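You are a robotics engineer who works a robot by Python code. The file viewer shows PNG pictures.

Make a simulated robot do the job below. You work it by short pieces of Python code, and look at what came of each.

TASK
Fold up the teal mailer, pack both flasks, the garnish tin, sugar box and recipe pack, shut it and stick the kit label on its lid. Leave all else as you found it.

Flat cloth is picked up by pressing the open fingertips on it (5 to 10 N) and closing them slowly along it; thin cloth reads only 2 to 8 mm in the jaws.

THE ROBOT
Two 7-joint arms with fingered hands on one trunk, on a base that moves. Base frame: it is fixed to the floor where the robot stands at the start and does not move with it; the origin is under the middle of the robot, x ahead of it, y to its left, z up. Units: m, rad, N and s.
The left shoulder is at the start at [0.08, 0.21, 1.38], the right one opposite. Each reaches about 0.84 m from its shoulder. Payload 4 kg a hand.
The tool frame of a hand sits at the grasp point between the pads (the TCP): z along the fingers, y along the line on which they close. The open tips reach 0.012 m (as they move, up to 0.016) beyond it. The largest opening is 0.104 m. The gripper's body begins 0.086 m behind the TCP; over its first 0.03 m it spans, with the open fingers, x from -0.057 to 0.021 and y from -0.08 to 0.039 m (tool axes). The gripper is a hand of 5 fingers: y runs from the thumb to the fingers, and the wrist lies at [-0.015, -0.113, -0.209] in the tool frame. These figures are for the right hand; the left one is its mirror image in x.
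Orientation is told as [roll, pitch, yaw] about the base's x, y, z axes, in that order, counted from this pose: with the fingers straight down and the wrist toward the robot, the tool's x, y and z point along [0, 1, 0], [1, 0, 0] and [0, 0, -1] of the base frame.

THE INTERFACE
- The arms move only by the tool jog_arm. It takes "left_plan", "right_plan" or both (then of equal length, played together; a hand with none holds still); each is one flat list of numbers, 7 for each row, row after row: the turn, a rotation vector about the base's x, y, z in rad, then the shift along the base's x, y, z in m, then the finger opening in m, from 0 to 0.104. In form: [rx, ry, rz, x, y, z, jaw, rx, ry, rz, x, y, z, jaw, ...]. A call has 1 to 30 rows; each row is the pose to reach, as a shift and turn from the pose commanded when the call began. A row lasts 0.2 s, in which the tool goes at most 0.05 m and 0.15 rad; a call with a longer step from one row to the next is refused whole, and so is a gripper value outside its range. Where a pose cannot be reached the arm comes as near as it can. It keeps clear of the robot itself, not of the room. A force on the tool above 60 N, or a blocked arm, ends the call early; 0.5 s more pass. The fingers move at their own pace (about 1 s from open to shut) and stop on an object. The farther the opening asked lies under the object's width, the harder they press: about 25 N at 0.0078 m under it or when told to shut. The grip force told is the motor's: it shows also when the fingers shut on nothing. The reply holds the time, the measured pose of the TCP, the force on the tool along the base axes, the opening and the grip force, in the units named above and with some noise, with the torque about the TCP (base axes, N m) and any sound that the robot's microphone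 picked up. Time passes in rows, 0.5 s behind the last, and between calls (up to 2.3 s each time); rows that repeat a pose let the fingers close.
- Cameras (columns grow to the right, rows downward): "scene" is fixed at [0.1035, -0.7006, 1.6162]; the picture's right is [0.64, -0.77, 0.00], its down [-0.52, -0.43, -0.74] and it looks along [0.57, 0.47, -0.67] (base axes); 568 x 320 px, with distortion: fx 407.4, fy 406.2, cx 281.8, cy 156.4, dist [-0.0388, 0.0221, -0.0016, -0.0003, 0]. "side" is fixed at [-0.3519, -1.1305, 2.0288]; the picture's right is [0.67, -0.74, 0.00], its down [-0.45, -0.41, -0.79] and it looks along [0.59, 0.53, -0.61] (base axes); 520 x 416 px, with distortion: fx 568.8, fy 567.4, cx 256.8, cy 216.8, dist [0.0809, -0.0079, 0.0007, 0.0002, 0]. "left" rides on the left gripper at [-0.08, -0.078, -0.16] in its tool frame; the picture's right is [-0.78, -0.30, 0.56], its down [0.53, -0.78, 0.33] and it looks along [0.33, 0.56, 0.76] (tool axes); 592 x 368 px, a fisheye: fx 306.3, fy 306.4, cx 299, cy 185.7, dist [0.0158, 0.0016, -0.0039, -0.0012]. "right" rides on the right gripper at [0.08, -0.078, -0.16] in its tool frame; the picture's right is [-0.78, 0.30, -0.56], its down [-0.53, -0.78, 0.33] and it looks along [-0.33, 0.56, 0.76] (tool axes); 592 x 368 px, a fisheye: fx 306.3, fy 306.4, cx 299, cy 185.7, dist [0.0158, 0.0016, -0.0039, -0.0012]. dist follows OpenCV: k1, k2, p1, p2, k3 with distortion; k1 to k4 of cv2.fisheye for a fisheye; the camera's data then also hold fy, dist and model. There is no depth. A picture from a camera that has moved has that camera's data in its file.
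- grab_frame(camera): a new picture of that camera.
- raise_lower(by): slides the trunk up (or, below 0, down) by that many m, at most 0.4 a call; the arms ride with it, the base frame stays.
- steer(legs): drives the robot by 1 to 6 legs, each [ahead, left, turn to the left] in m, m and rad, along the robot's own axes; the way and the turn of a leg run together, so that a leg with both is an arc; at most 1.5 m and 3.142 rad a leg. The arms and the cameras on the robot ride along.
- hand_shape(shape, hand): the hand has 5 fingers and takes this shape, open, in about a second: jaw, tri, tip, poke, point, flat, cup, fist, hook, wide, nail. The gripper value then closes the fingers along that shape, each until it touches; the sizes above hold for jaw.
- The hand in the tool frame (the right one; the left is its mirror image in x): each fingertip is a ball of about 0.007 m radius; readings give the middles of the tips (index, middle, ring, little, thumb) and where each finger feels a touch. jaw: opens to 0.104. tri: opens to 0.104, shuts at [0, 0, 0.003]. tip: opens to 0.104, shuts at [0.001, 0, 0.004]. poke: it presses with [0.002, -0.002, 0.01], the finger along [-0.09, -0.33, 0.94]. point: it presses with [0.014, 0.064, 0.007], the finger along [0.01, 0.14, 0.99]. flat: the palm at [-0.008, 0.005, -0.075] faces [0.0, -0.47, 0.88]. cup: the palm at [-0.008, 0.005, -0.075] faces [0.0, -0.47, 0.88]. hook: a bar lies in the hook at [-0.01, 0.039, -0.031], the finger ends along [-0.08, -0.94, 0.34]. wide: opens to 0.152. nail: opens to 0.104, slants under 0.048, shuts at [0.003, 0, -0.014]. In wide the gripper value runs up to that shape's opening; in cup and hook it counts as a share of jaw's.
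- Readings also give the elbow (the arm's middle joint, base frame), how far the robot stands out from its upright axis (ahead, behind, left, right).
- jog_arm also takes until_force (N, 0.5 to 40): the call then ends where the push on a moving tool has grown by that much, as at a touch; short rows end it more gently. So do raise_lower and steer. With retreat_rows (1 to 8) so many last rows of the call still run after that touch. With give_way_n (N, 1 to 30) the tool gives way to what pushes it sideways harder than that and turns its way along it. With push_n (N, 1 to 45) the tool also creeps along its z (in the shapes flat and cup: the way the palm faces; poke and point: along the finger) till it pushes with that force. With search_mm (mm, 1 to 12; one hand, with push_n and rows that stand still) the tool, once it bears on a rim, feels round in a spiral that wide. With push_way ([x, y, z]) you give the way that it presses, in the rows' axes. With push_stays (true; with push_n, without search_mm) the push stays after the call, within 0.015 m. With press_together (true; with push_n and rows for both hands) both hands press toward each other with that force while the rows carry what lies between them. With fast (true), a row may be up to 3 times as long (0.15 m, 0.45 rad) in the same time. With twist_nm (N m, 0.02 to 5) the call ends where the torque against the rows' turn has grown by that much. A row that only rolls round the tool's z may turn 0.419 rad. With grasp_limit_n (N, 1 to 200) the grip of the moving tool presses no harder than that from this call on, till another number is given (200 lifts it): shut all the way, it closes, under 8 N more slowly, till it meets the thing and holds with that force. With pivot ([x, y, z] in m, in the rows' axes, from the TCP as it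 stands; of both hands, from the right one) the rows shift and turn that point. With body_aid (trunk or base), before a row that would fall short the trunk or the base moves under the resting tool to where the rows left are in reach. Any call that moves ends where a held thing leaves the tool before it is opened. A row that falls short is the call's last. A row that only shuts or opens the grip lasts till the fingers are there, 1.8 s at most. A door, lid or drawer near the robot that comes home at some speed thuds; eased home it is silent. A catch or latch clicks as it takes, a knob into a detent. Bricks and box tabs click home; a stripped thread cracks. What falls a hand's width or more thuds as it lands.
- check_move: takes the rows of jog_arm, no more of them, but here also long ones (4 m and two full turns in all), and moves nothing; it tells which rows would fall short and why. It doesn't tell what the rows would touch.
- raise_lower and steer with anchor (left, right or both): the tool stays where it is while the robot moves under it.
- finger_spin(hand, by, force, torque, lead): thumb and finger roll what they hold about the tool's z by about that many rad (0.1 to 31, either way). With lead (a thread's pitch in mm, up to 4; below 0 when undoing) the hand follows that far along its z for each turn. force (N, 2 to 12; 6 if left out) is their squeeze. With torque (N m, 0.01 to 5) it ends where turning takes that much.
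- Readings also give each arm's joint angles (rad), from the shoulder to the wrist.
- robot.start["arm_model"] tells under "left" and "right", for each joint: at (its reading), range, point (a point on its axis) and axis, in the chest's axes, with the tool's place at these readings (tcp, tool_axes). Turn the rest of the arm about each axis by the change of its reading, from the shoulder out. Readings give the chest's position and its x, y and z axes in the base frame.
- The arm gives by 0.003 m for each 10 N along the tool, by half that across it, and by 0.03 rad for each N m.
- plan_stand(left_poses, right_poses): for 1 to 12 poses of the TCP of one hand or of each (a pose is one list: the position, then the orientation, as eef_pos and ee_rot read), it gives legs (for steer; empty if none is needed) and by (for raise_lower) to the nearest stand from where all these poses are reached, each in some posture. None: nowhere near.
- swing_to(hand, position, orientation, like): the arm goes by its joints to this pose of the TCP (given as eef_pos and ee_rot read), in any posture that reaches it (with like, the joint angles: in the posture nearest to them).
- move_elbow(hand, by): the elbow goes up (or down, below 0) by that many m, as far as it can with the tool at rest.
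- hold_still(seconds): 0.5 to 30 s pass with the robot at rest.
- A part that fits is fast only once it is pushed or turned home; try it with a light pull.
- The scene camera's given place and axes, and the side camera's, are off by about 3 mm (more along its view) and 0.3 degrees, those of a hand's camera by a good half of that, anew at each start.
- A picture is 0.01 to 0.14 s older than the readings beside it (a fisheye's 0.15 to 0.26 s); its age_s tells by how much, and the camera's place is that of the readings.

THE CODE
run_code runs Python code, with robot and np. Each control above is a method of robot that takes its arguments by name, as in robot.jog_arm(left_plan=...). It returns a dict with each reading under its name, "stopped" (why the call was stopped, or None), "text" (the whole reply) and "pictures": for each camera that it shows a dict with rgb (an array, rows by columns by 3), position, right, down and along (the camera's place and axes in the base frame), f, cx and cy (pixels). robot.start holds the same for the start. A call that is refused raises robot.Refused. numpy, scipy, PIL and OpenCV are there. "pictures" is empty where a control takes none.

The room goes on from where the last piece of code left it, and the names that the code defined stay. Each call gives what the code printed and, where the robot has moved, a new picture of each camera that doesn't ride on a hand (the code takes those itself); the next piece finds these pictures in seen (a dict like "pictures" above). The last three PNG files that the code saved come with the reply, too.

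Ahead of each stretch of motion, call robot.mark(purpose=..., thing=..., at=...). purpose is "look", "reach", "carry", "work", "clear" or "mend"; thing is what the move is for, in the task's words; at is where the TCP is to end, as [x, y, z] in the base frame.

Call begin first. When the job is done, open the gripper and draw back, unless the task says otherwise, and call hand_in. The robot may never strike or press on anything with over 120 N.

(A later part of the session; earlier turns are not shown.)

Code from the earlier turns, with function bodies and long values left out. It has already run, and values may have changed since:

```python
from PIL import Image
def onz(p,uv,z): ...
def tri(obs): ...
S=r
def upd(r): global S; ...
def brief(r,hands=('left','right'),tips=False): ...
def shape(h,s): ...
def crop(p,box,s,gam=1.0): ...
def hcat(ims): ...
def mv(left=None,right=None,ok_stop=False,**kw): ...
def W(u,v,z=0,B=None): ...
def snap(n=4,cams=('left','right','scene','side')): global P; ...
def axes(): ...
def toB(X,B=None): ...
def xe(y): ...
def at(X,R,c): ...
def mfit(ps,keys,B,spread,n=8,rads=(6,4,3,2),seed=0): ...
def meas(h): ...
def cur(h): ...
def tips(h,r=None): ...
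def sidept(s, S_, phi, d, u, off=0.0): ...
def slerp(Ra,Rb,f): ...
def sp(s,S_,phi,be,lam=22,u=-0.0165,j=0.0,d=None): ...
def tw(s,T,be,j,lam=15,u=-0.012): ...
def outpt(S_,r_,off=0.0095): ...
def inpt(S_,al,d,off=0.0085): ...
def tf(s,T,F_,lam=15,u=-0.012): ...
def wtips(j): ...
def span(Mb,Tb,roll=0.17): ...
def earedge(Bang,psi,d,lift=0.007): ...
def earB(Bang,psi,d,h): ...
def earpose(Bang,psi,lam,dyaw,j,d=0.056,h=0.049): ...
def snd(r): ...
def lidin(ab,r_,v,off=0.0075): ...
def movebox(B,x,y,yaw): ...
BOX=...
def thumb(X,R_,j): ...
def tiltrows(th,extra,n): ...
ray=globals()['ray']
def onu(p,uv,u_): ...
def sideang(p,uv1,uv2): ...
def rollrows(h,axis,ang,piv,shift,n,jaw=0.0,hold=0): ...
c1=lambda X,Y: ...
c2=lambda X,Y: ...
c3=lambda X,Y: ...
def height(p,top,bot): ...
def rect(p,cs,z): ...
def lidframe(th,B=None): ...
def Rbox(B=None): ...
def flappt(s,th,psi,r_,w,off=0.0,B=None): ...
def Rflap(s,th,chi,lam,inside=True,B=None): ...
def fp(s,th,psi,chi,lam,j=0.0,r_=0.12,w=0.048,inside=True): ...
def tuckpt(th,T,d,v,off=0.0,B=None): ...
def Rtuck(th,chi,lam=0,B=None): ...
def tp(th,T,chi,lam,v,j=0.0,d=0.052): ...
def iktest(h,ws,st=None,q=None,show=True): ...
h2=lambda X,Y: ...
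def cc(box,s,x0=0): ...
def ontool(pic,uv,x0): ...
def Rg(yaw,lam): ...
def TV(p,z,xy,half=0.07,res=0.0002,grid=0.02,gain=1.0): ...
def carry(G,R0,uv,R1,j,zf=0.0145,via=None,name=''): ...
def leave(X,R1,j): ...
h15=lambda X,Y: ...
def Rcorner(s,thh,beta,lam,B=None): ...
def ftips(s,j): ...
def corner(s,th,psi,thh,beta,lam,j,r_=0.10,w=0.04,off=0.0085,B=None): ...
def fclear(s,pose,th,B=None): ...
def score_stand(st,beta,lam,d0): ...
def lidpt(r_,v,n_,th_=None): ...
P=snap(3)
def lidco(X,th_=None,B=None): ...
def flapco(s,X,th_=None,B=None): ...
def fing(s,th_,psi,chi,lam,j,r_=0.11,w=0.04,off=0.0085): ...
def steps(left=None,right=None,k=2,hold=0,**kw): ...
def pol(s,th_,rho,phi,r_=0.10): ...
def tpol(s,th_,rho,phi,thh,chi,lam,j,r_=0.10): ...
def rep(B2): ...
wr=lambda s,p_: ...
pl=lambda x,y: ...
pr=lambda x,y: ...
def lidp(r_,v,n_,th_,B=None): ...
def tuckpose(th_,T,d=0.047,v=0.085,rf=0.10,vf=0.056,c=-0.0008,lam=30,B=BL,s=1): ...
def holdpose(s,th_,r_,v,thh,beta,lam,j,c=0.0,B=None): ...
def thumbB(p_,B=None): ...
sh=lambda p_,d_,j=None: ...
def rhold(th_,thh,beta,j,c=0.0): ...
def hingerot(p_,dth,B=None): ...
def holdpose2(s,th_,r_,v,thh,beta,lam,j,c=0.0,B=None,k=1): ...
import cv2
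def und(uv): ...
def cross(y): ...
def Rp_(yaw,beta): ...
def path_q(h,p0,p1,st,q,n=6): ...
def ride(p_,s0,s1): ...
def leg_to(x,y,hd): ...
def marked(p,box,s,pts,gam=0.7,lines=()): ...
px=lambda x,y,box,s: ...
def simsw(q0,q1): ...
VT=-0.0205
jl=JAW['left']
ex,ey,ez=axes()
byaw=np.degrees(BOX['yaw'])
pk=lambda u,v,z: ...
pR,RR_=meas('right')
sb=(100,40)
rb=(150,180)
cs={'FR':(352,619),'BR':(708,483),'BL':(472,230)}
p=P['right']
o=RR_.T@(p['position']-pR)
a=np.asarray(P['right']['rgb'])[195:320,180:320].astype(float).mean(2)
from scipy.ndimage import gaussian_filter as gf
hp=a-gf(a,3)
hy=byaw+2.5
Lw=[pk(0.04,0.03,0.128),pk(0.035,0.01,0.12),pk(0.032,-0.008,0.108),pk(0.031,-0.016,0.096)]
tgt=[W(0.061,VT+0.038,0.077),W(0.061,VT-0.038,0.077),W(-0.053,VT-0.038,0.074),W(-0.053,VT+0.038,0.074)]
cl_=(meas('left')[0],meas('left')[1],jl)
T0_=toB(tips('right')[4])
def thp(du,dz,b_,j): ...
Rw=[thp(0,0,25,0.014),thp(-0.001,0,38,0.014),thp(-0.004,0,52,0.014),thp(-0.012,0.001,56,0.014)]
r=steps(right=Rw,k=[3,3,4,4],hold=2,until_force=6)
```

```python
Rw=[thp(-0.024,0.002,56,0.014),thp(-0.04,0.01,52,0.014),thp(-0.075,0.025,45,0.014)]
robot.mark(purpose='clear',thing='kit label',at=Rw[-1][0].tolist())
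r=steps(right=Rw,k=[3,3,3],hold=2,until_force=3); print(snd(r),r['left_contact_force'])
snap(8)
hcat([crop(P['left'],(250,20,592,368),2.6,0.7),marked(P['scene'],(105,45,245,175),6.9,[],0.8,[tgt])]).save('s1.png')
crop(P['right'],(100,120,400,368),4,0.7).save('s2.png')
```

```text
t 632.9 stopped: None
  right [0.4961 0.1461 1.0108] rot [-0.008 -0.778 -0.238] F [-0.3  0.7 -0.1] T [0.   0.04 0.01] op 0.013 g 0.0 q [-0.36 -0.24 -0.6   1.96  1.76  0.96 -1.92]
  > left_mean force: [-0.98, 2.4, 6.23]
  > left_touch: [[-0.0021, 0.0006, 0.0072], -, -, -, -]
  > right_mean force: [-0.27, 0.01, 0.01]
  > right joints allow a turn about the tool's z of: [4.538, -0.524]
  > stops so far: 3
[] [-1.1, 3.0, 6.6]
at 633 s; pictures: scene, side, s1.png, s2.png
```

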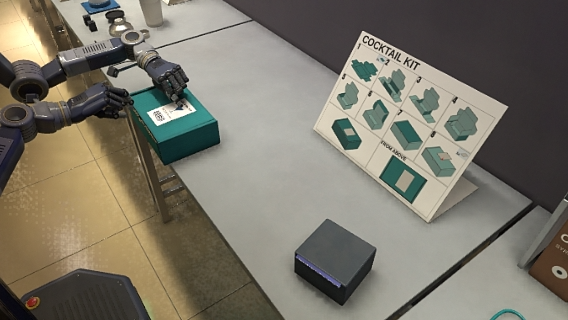

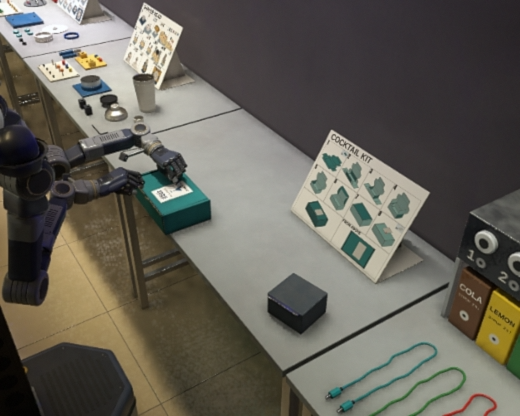

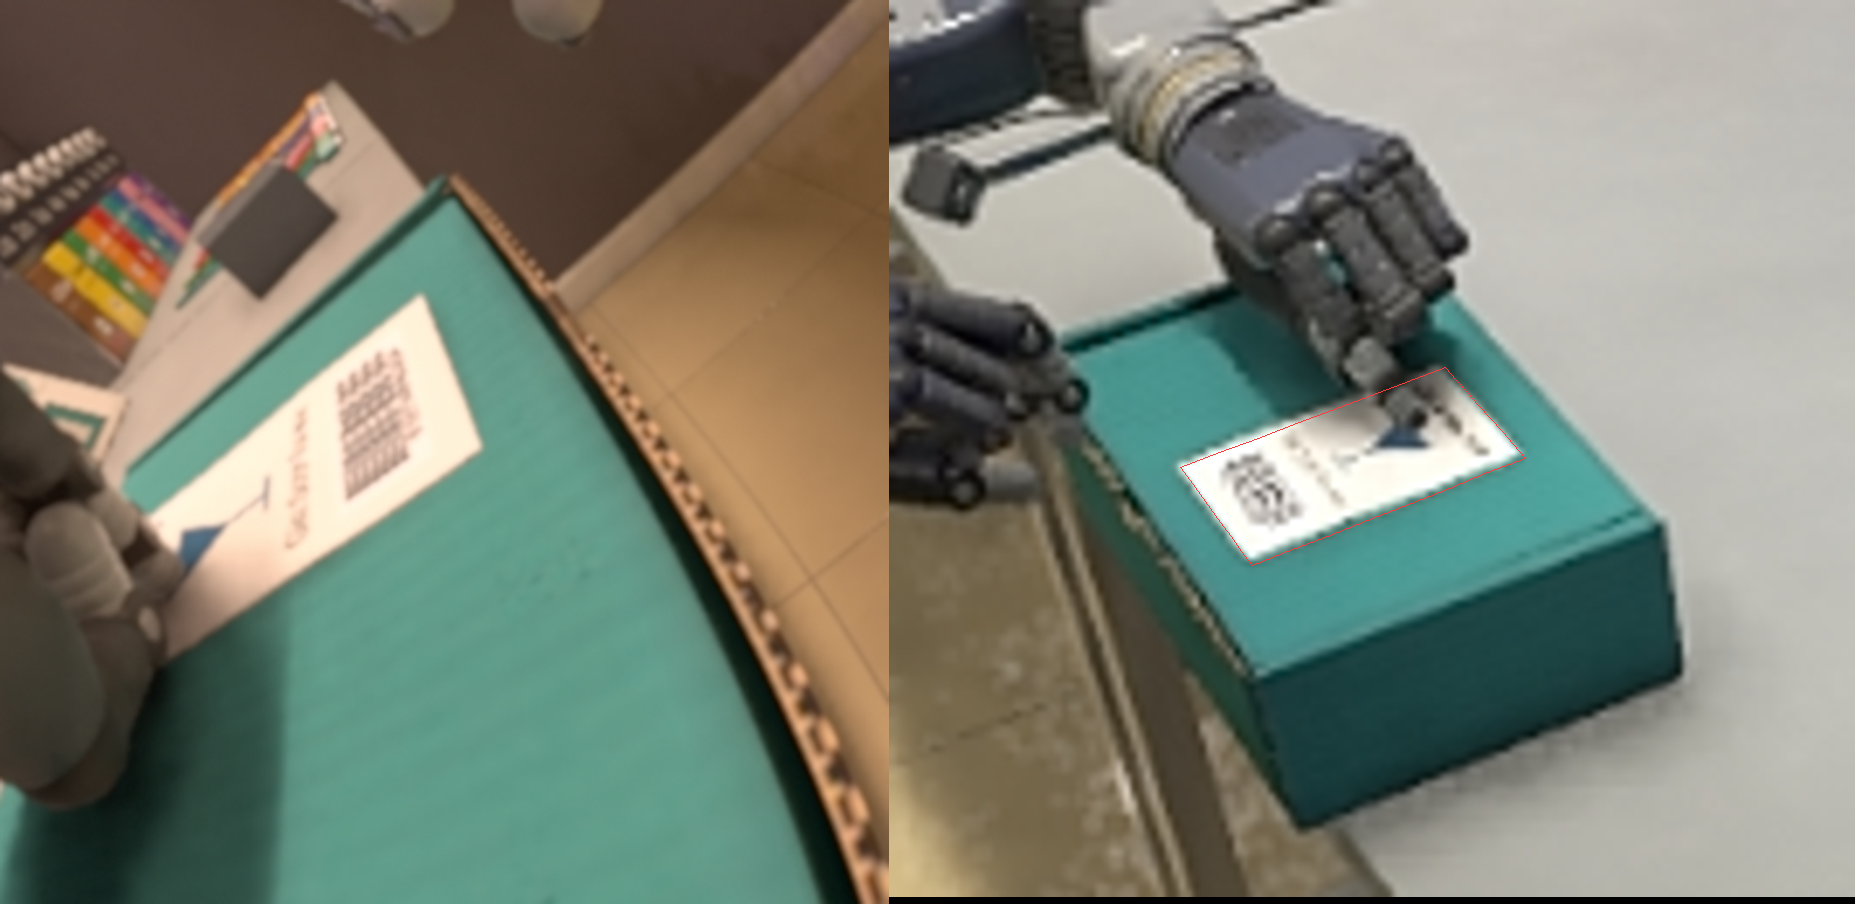

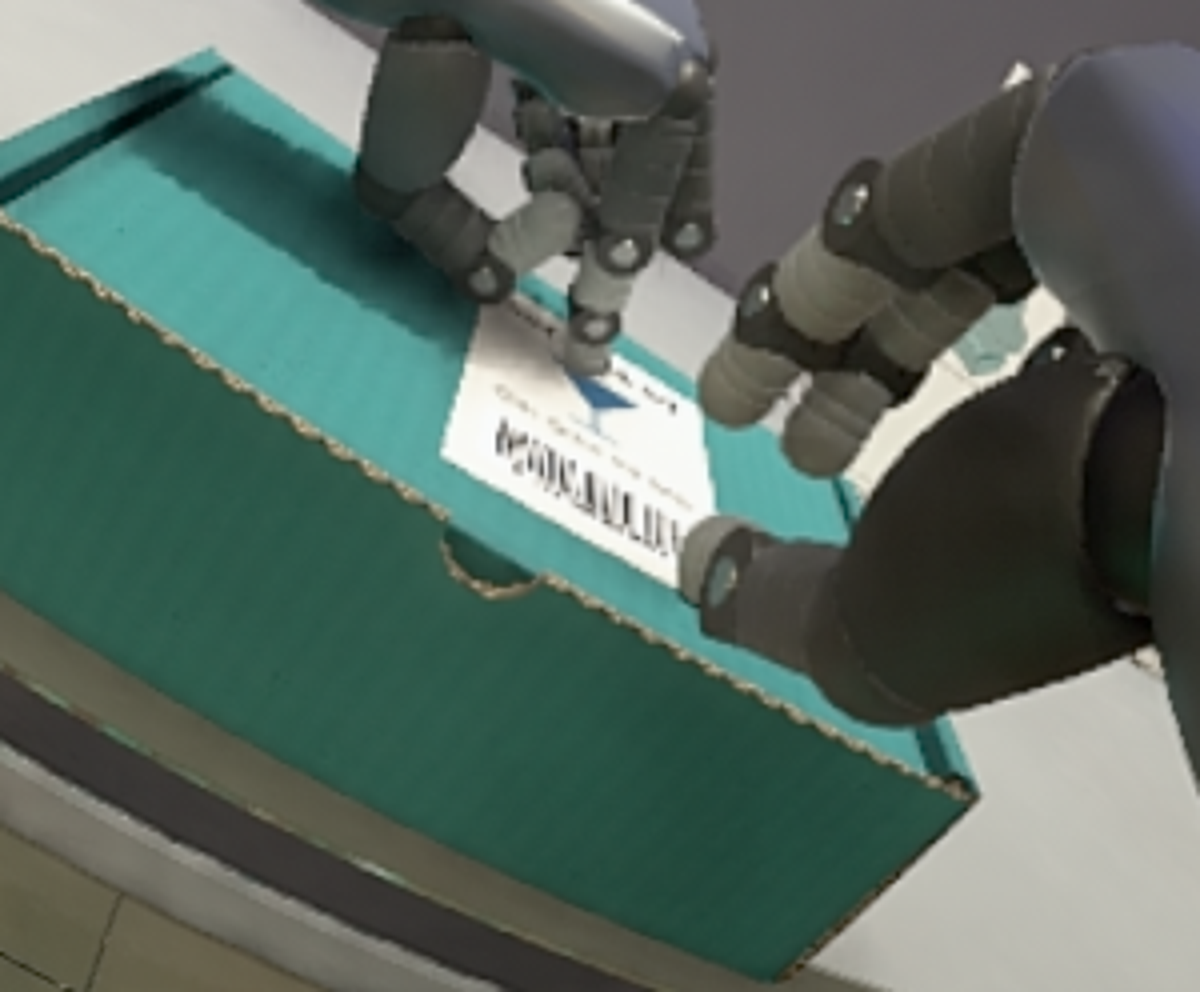

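```python
Rs_=Rp_(byaw,28); cfi=np.array([0.0,0.0145,0.004])
stop=lambda u,z=0.052,v=-0.008:(at(W(u,v,z),Rs_,cfi),Rs_,0.014)
robot.mark(purpose='reach',thing='front of the mailer, to steady it',at=stop(-0.093)[0].tolist())
r=steps(right=[(stop(-0.118,0.085)[0],Rp_(byaw,35),0.014),stop(-0.104,0.056),stop(-0.0925)],k=[3,2,2])
# rub: from the present touch toward the front, finger a little more upright
RLr=Rcorner(1,0,62,12); ctip=np.array([-0.0008,0.0077,0.0049])
p0,R0l=cur('left'); X0=toB(p0+R0l@ctip); print(X0)
rub=lambda u,v,dz=0.0,R_=None:(at(W(u,v,X0[2]+(u-X0[0])*0.032+dz),RLr if R_ is None else R_,ctip),RLr if R_ is None else R_,jl)
Lw=[rub(0.028,-0.018),rub(0.0,VT),rub(-0.048,VT)]
robot.mark(purpose='work',thing='kit label, rubbed down',at=Lw[-1][0].tolist())
r=steps(left=Lw,k=[3,5,8],hold=2,push_n=11,push_way=[0,0,-1]); print(snd(r),toB(tips('left')[0]))
snap(8)
hcat([crop(P['left'],(250,20,592,368),2.6,0.7),marked(P['scene'],(105,45,245,175),6.9,[],0.8,[tgt])]).save('s1.png')
```

```text
t 634.8 stopped: None
  right [0.5095 0.1501 0.9242] rot [ 0.002 -1.086 -0.283] F [-0.2 -0.5 -0.3] T [-0.02  0.01 -0.01] op 0.013 g 0.0 q [-0.44 -0.17 -0.53  1.39  1.12  1.11 -1.11]
  > left_touch: [[-0.0023, 0.001, 0.0083], -, -, -, -]
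  > right joints allow a turn about the tool's z of: [3.142, -4.363]
  > stops so far: 3
[ 0.0321 -0.0173  0.0826]
t 638.7 stopped: None
  left [0.5628 0.1314 0.9648] rot [ 0.216 -0.492 -1.849] F [ 4.2 -1.4 11.8] T [-0.09  0.02  0.01] op 0.0 g 0.1 q [ 0.29  0.37 -0.41  1.47  1.24 -1.4  -1.44]
  > left_mean force: [3.98, -1.28, 10.95]
  > left_touch: [[-0.0025, 0.0042, 0.0083], -, -, -, -]
  > right_mean force: [-0.36, -0.12, 0.03]
  > left joints allow a turn about the tool's z of: [2.443, -3.142]
  > stops so far: 3
[] [-0.0466 -0.017   0.0792]
at 639 s; pictures: scene, side, s1.png
```

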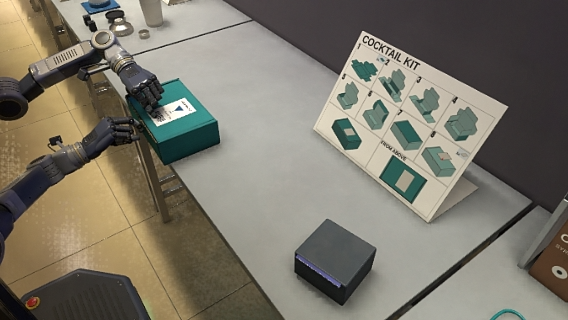

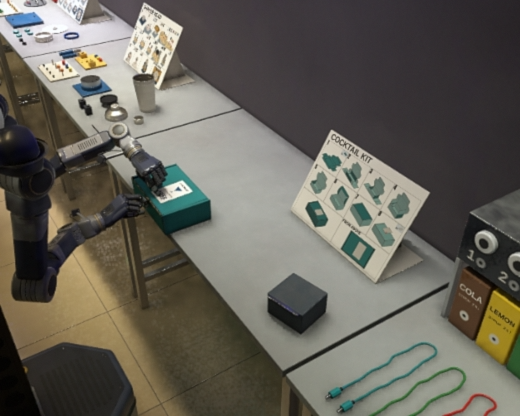

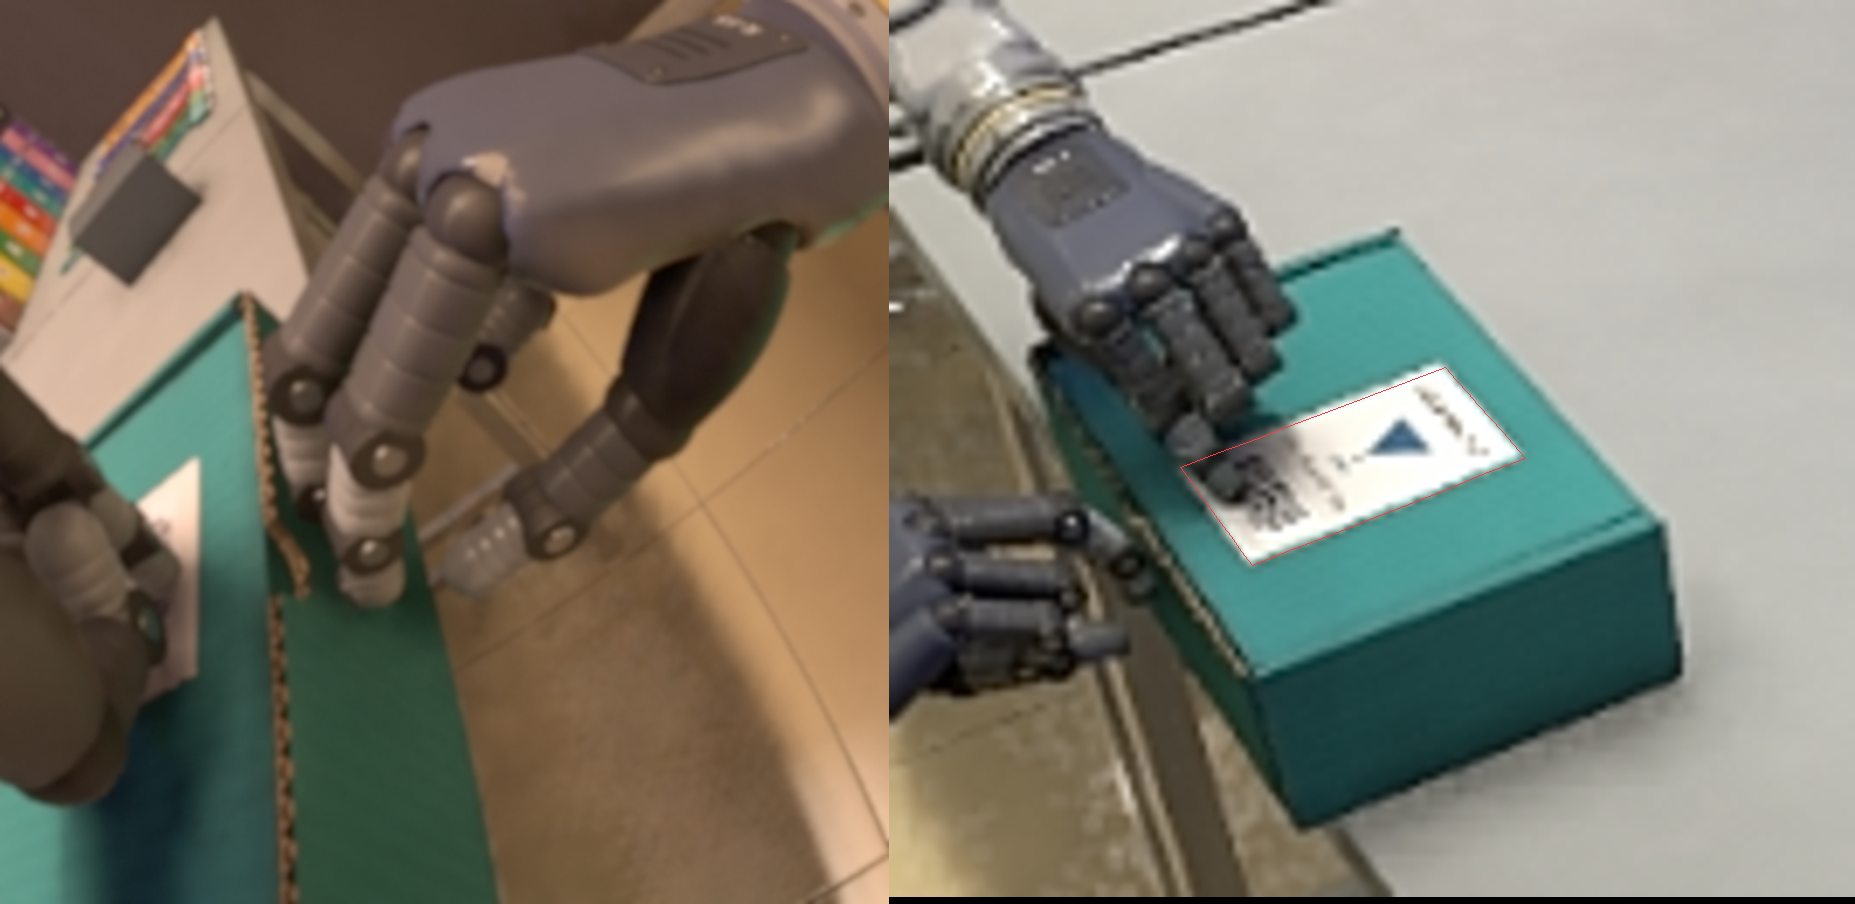

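```python
p0,R0l=cur('left'); X0=toB(p0+R0l@ctip); print(X0)
rub=lambda u,v:(at(W(u,v,X0[2]+(u-X0[0])*0.032),R0l,ctip),R0l,jl)
Lw=[rub(-0.046,-0.049),rub(0.048,-0.049),rub(0.048,0.003),rub(-0.048,0.003)]
robot.mark(purpose='work',thing='kit label, rubbed down',at=Lw[-1][0].tolist())
r=steps(left=Lw,k=[3,10,7,10],push_n=11,push_way=[0,0,-1]); print(snd(r),toB(tips('left')[0]),r['right_contact_force'])
snap(8)
hcat([crop(P['left'],(250,20,592,368),2.6,0.7),marked(P['scene'],(105,45,245,175),6.9,[],0.8,[tgt])]).save('s1.png')
```

```text
[-0.0462 -0.022   0.0781]
t 645.2 stopped: None
  left [0.5665 0.1558 0.9666] rot [ 0.212 -0.487 -1.852] F [ 4.3 -1.1 10. ] T [-0.04  0.04  0.02] op 0.0 g 0.0 q [ 0.33  0.36 -0.37  1.48  1.24 -1.47 -1.46]
  > left_touch: [[-0.0052, -0.001, 0.009], -, -, -, -]
  > left joints allow a turn about the tool's z of: [2.269, -2.967]
  > stops so far: 3
[] [-0.052   0.0134  0.0797] [0.4, 0.5, 0.8]
at 645 s; pictures: scene, side, s1.png
```

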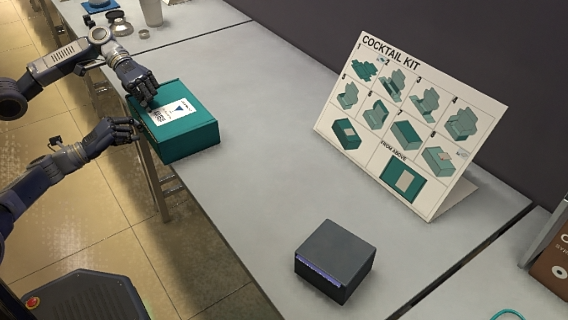

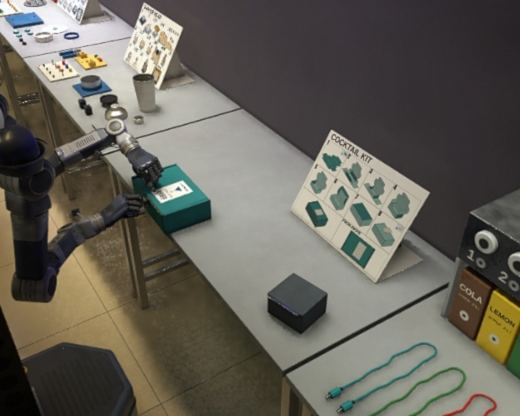

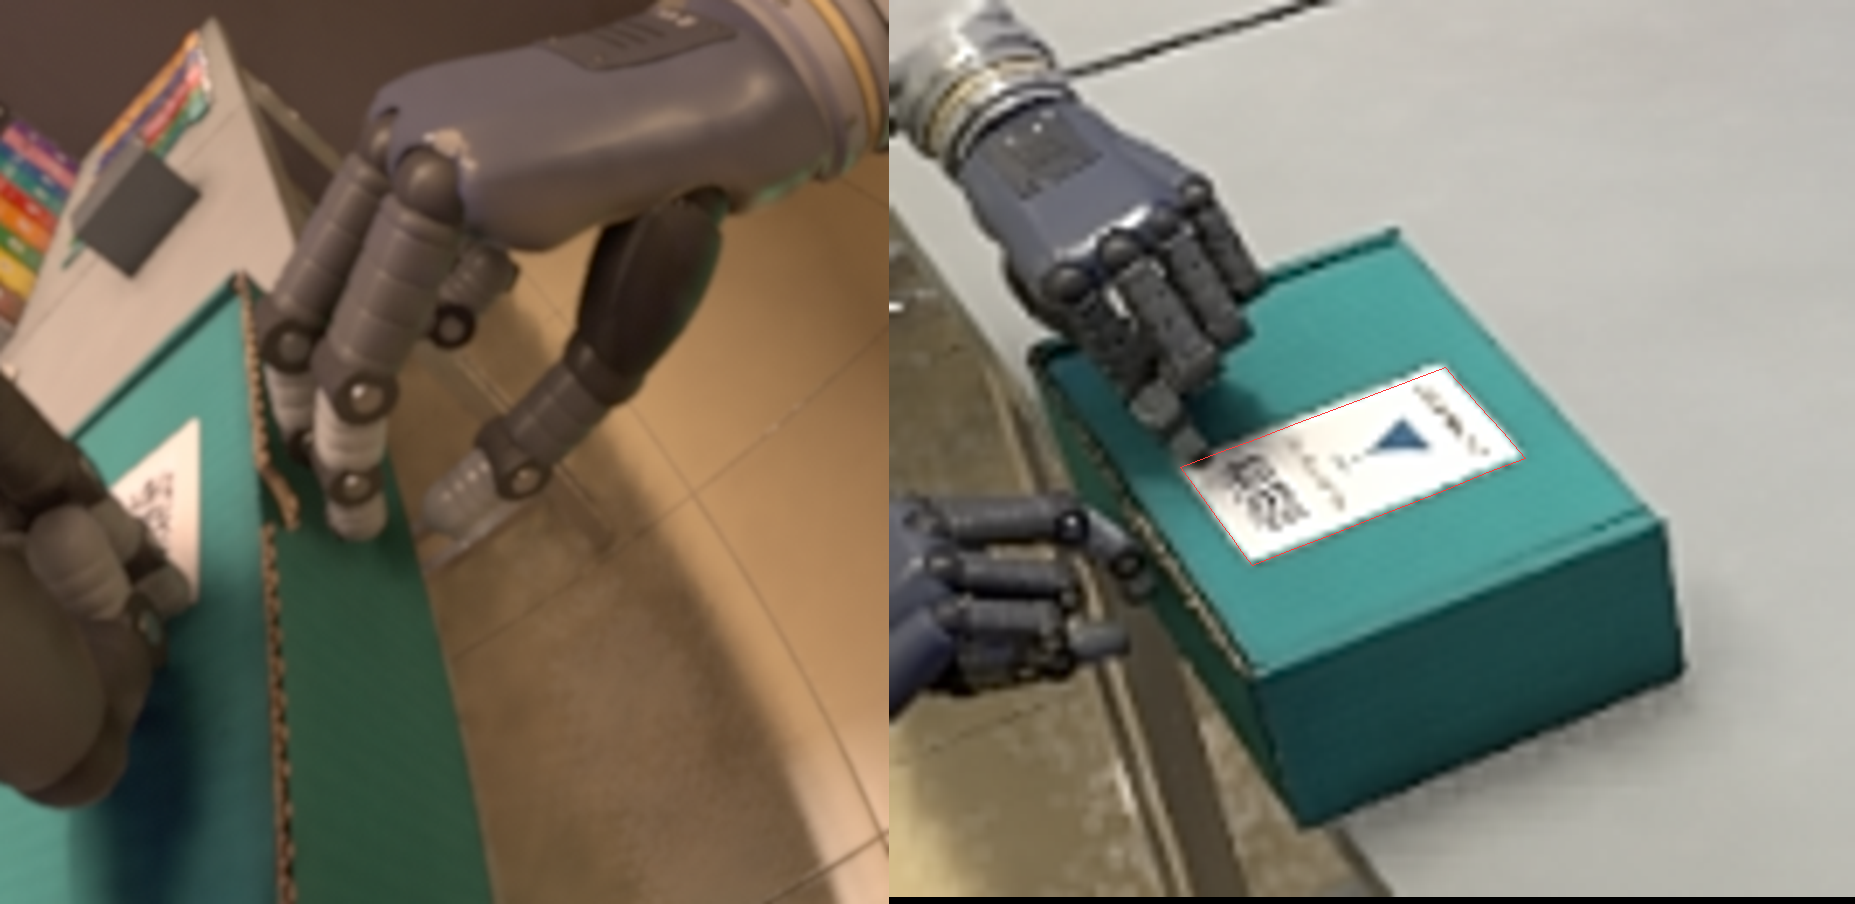

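```python
cl_=(meas('left')[0],meas('left')[1],jl); cr=(cur('right')[0],cur('right')[1],0.014)
Lw=[sh(cl_,ez*0.02+ey*0.004),sh(cl_,ez*0.06+ey*0.05-ex*0.01),sh(cl_,ez*0.09+ey*0.12-ex*0.04)]
Rw=[sh(cr,ez*0.001),sh(cr,ex*0.022+ez*0.003),sh(cr,ex*0.068+ez*0.003)]
robot.mark(purpose='work',thing='mailer, back from the table edge',at=Rw[-1][0].tolist())
r=steps(Lw,Rw,k=[2,4,7],hold=2); print(snd(r))
snap(8)
B0=dict(BOX,x=BOX['x']+0.064*ex[0],y=BOX['y']+0.064*ex[1])
BA=mfit([P['scene'],P['left'],P['right'],P['side']],['x','y','yaw'],B0,{'x':0.003,'y':0.003,'yaw':0.04},n=10)
for sv in (1,-1):
    c=W(-0.083,sv*0.127,0,BA); print(c,c[0]-xe(c[1]))
hcat([crop(P['left'],(250,20,592,368),2.6,0.7),crop(P['scene'],(115,35,265,175),6.5,0.8)]).save('s1.png')
```

```text
t 648.4 stopped: None
  left [0.5609 0.2835 1.0525] rot [ 0.202 -0.484 -1.852] F [ 0.8  0.  -0.7] T [ 0.01 -0.01 -0.01] op 0.0 g 0.1 q [ 0.57  0.45 -0.23  1.67  1.38 -1.9  -1.31]
  right [0.5769 0.1296 0.9273] rot [ 0.006 -1.084 -0.284] F [ 0.  -0.8  0.1] T [0.01 0.01 0.  ] op 0.0141 g 0.0 q [-0.39 -0.03 -0.47  1.3   1.14  0.98 -1.09]
  > left_mean force: [-0.58, -0.02, 0.01]
  > right_mean force: [0.12, 0.64, 0.15]
  > left joints allow a turn about the tool's z of: [2.269, -2.443]
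  > right joints allow a turn about the tool's z of: [3.316, -4.014]
  > stops so far: 3
[]
1021 {'x': 0.678, 'y': 0.1149, 'yaw': -0.2888}
[0.6346 0.2603 0.883 ] 0.05690077045172759
[0.5623 0.0168 0.883 ] 0.049339593986195585
at 648 s; pictures: scene, side, s1.png
```

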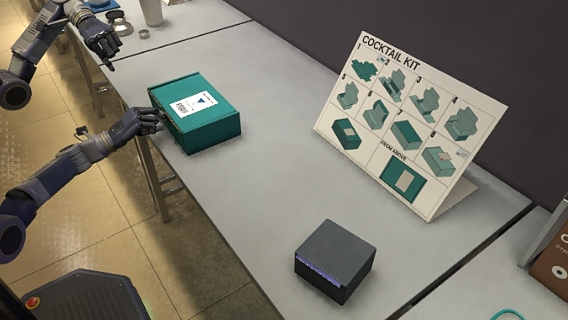

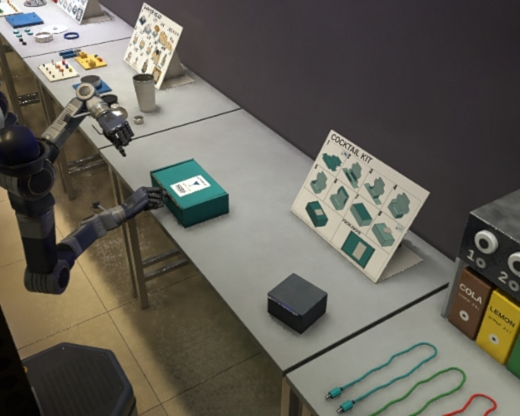

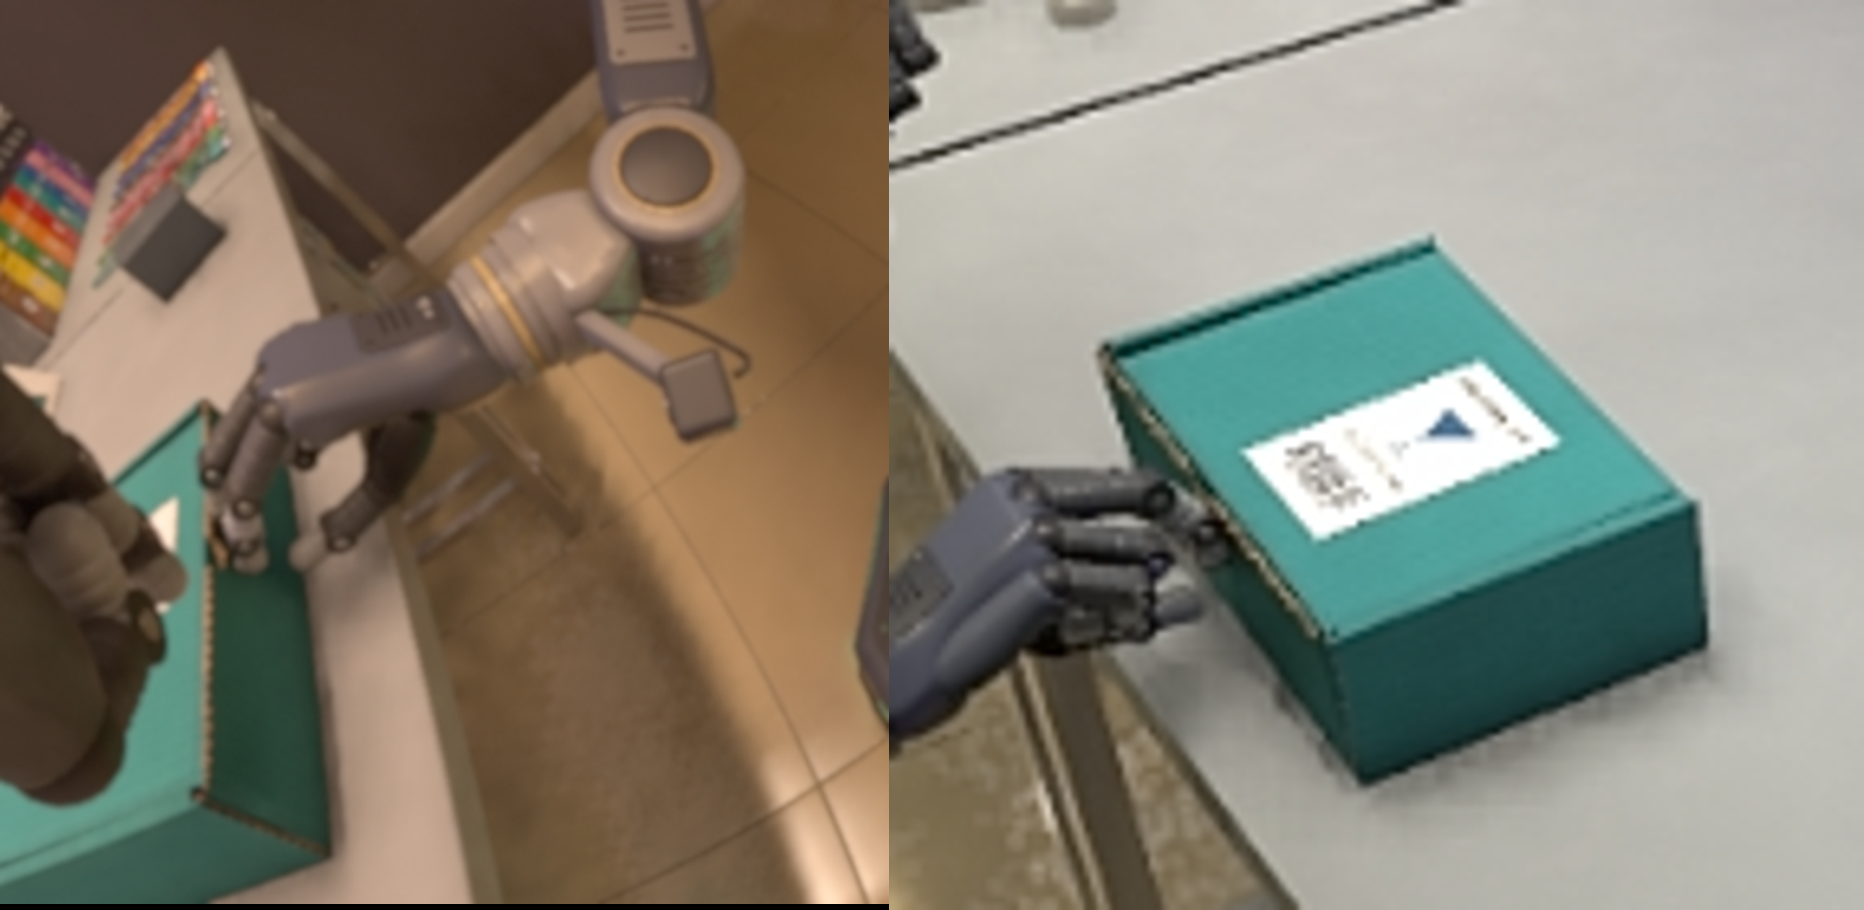

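```python
BOX.update(BA); ex,ey,ez=axes(); byaw=np.degrees(BOX['yaw'])
cr=(cur('right')[0],cur('right')[1],0.014)
Rw=[sh(cr,-ex*0.035+ez*0.012,0.016),(W(-0.17,-0.04,0.11),Rp_(byaw,35),0.06),(W(-0.20,-0.07,0.16),Rp_(byaw,42),0.10)]
robot.mark(purpose='clear',thing='mailer',at=Rw[-1][0].tolist())
r=mv(right=Rw)
r=shape('left','jaw')
r=upd(robot.hold_still(seconds=1.0)); brief(r)
snap(12)
hcat([crop(P['left'],(0,0,592,368),1.5,0.7),crop(P['right'],(0,0,592,368),1.5,0.7)]).save('s1.png')
hcat([crop(P['scene'],(125,50,265,170),7,0.8),crop(P['side'],(135,145,245,240),8.8,0.8)]).save('s2.png')
# label corners on the lid, from the scene camera
a=np.asarray(P['scene']['rgb']).astype(float); m=(a.min(2)>150)&(a[...,0]>190); m[:85]=0; m[125:]=0; m[:,:165]=0; m[:,222:]=0
big=cv2.resize(a[...,0].astype(np.float32),None,fx=6,fy=6,interpolation=cv2.INTER_CUBIC); mk=cv2.resize(cv2.dilate(m.astype(np.uint8),np.ones((3,3),np.uint8)),None,fx=6,fy=6,interpolation=cv2.INTER_NEAREST)
ys,xs=np.where((big>160)&(mk>0)); X=np.array([toB(x) for x in onz(P['scene'],np.c_[(xs+.5)/6-.5,(ys+.5)/6-.5][::7],0.9585)])
print(cv2.minAreaRect(np.float32(X[:,:2]*1000)))
```

```text
t 649.9 stopped: None
  right [0.4655 0.1068 1.0438] rot [ 0.    -0.834 -0.28 ] F [0.7 0.3 0. ] T [-0.02  0.   -0.03] op 0.0933 g 0.1 q [-0.35 -0.42 -0.55  2.13  1.64  0.88 -1.9 ]
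  > right joints allow a turn about the tool's z of: [1.047, -0.698]
  > stops so far: 3
jaw 0.0984 [[-0.0041, 0.0528, 0.004], [0.0105, 0.0562, 0.0053], [0.0278, 0.0508, 0.0017], [0.0431, 0.0489, -0.0148], [-0.0006, -0.0574, 0.0021]]
t 651.8 stopped: None
  left [0.5606 0.2836 1.0529] rot [ 0.202 -0.484 -1.852] F [0.4 0.2 0.1] T [-0.01 -0.01  0.05] op 0.1031 g 0.1 q [ 0.57  0.46 -0.23  1.67  1.38 -1.9  -1.31]
  right [0.4655 0.107  1.0438] rot [-0.003 -0.837 -0.28 ] F [-0.2  0.  -0.4] T [-0.01 -0.01  0.02] op 0.0971 g 0.1 q [-0.35 -0.42 -0.55  2.13  1.63  0.88 -1.89]
  > left_mean force: [0.06, 0.01, -0.07]
  > right_mean force: [-0.04, -0.08, 0.02]
  > stops so far: 3
((0.788299560546875, -21.29288101196289), (116.72379302978516, 78.19588470458984), 2.677237033843994)
at 652 s; pictures: scene, side, s1.png, s2.png
```

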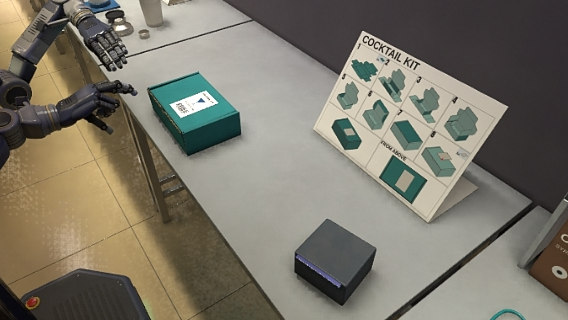

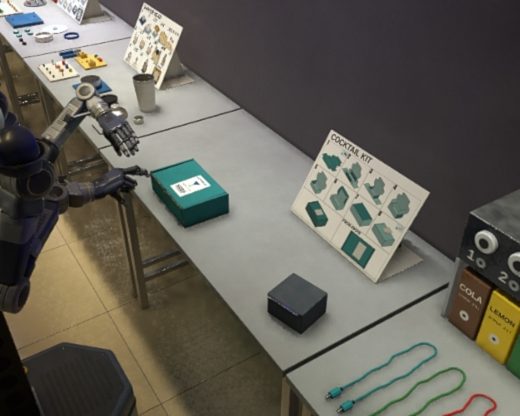

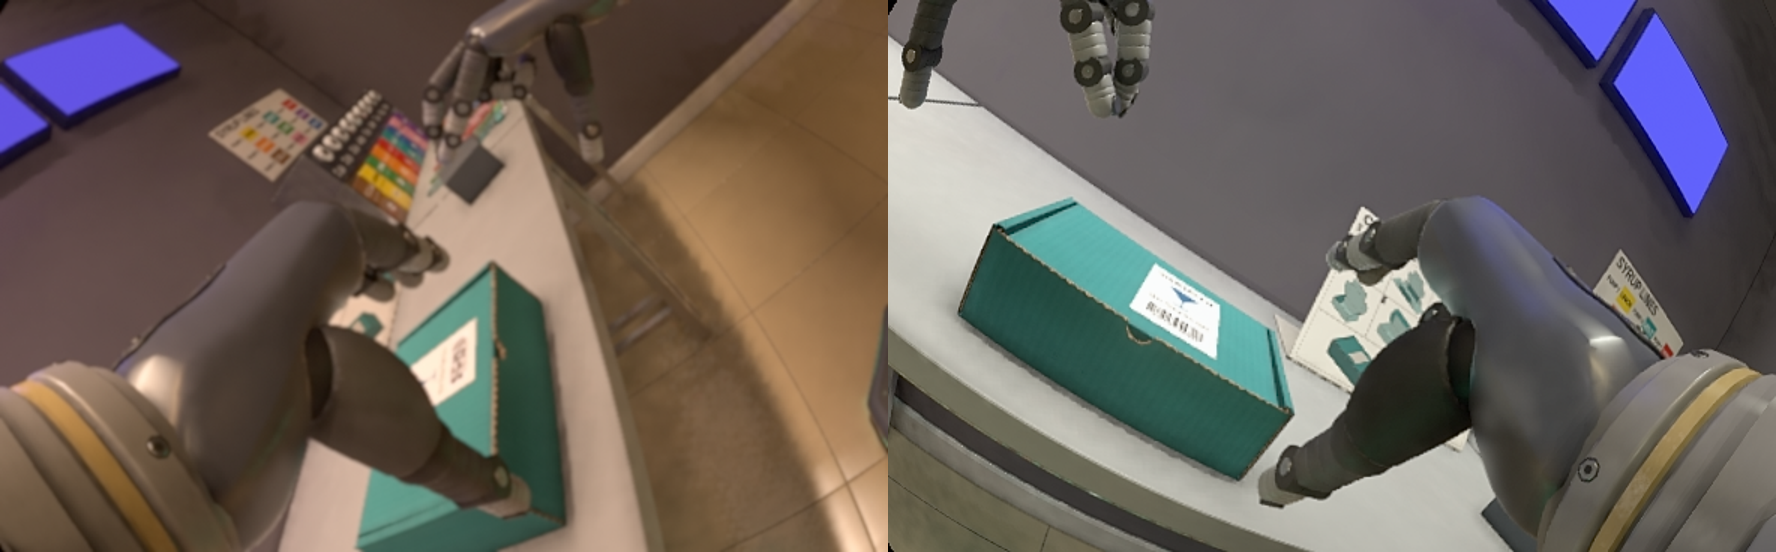

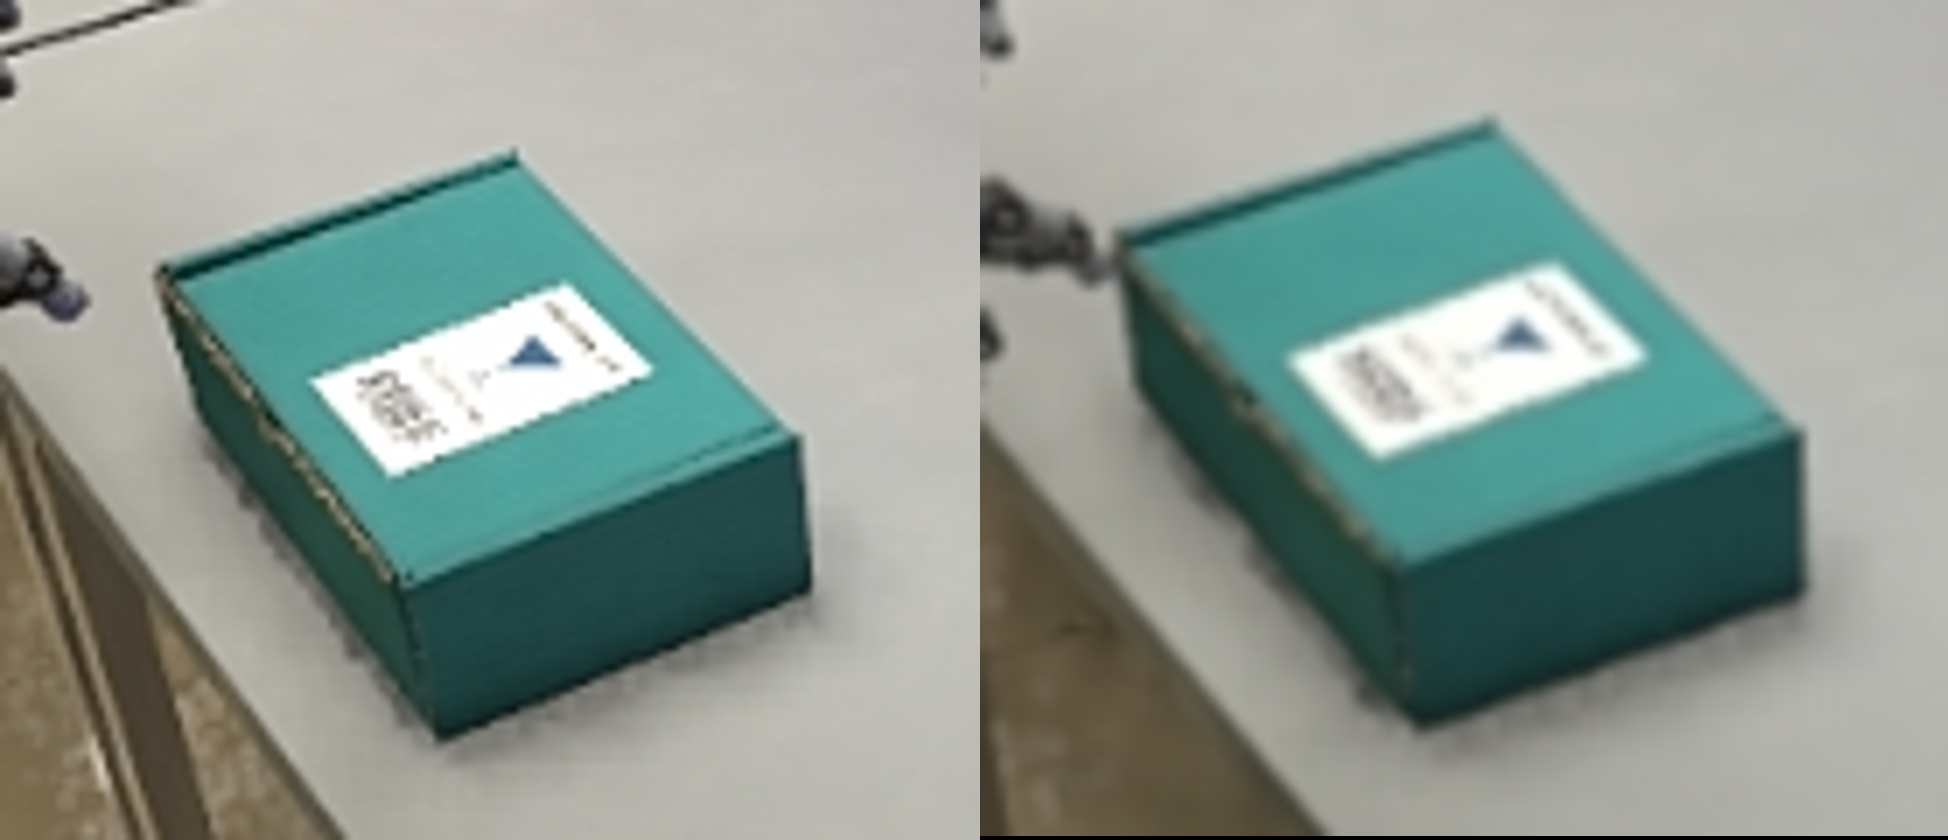

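```python
sp_=robot.start['pictures']
hcat([crop(sp_['scene'],(0,0,568,320),1.6,0.9),crop(P['scene'],(0,0,568,320),1.6,0.9)]).save('s1.png')
hcat([crop(sp_['side'],(0,0,520,416),1.7,0.9),crop(P['side'],(0,0,520,416),1.7,0.9)]).save('s2.png')
print(min(np.linalg.norm(np.maximum(np.abs(toB(t_)-np.array([0,0,0.039]))-np.array([0.083,0.127,0.039]),0)) for h in ('left','right') for t_ in tips(h)))
```

```text
0.11246463239143403
at 652 s; pictures: s1.png, s2.png
```

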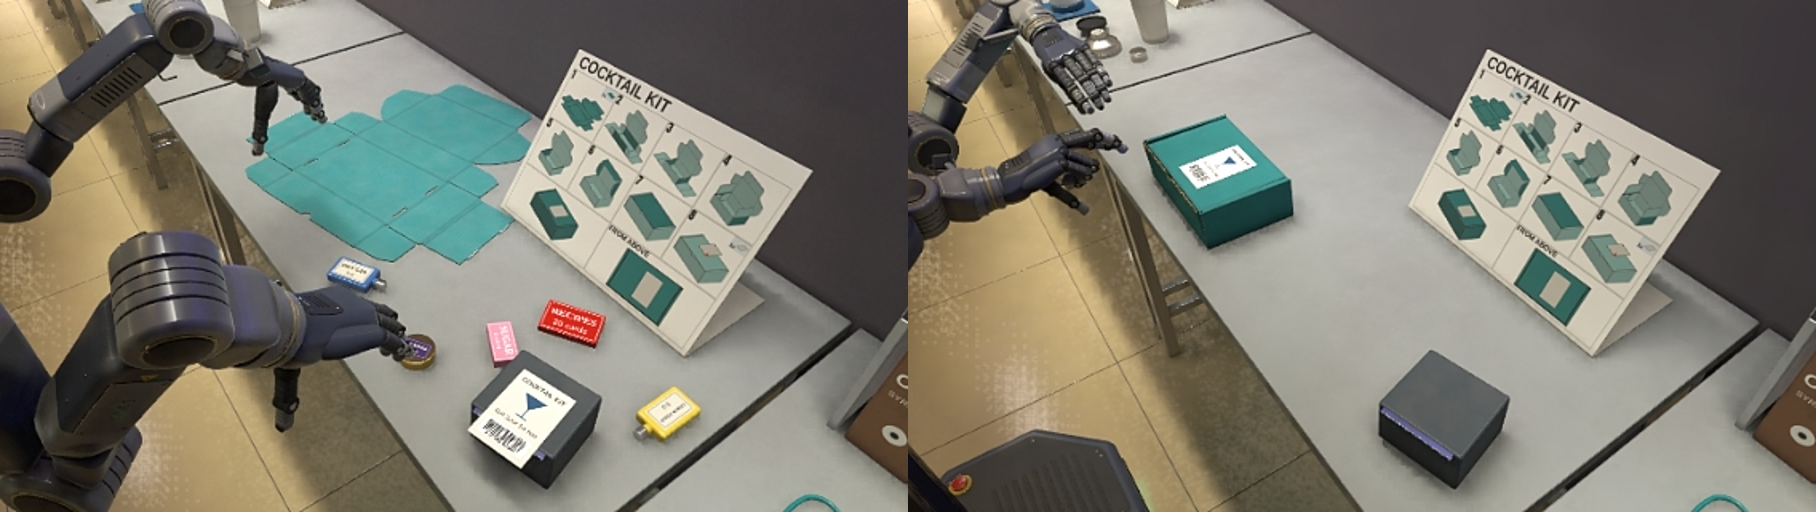

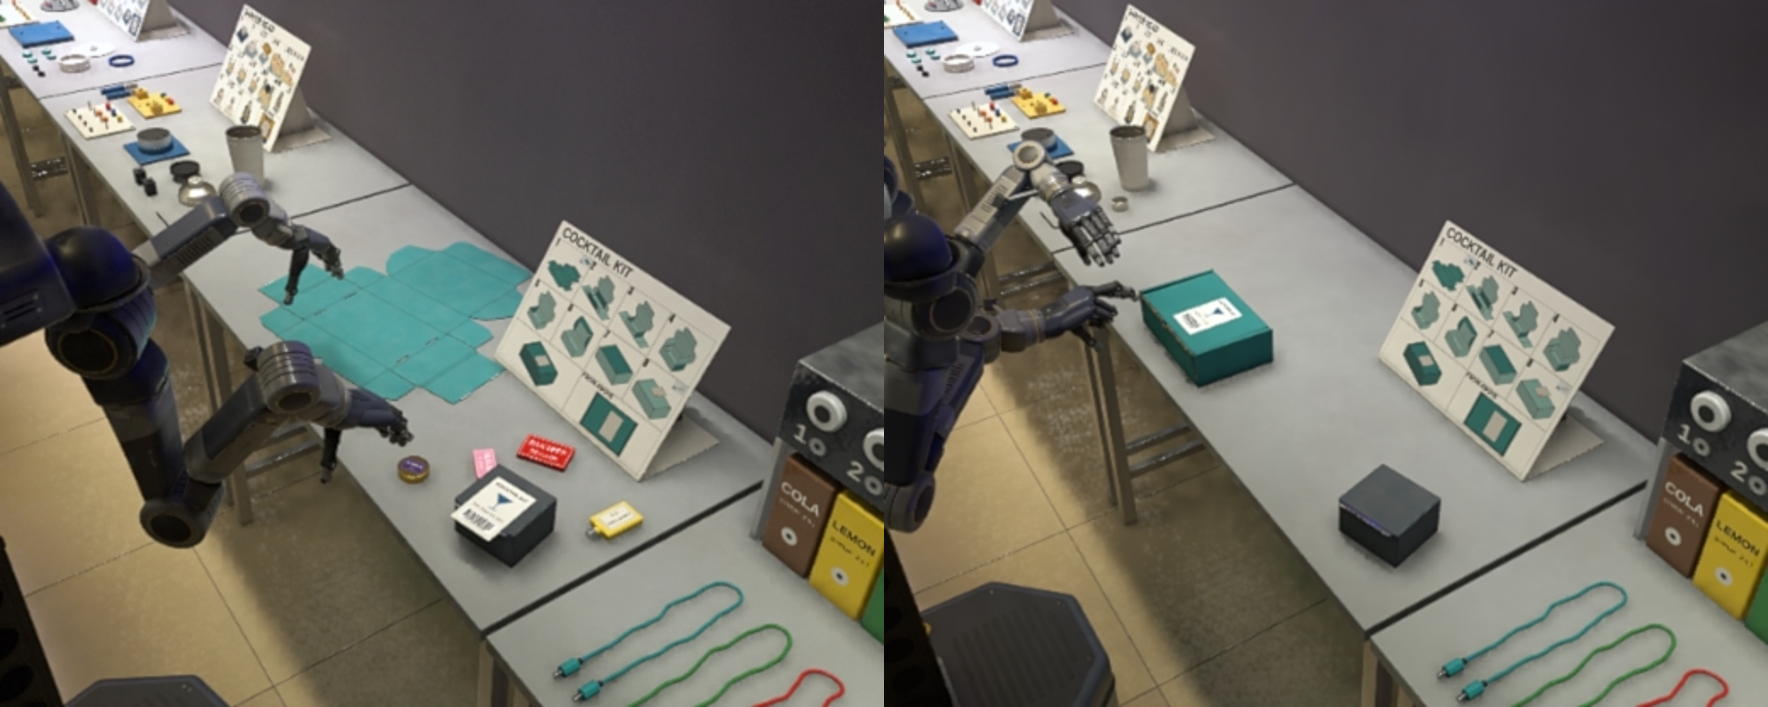

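Request:
hand_in()

```text
Handed in.
```

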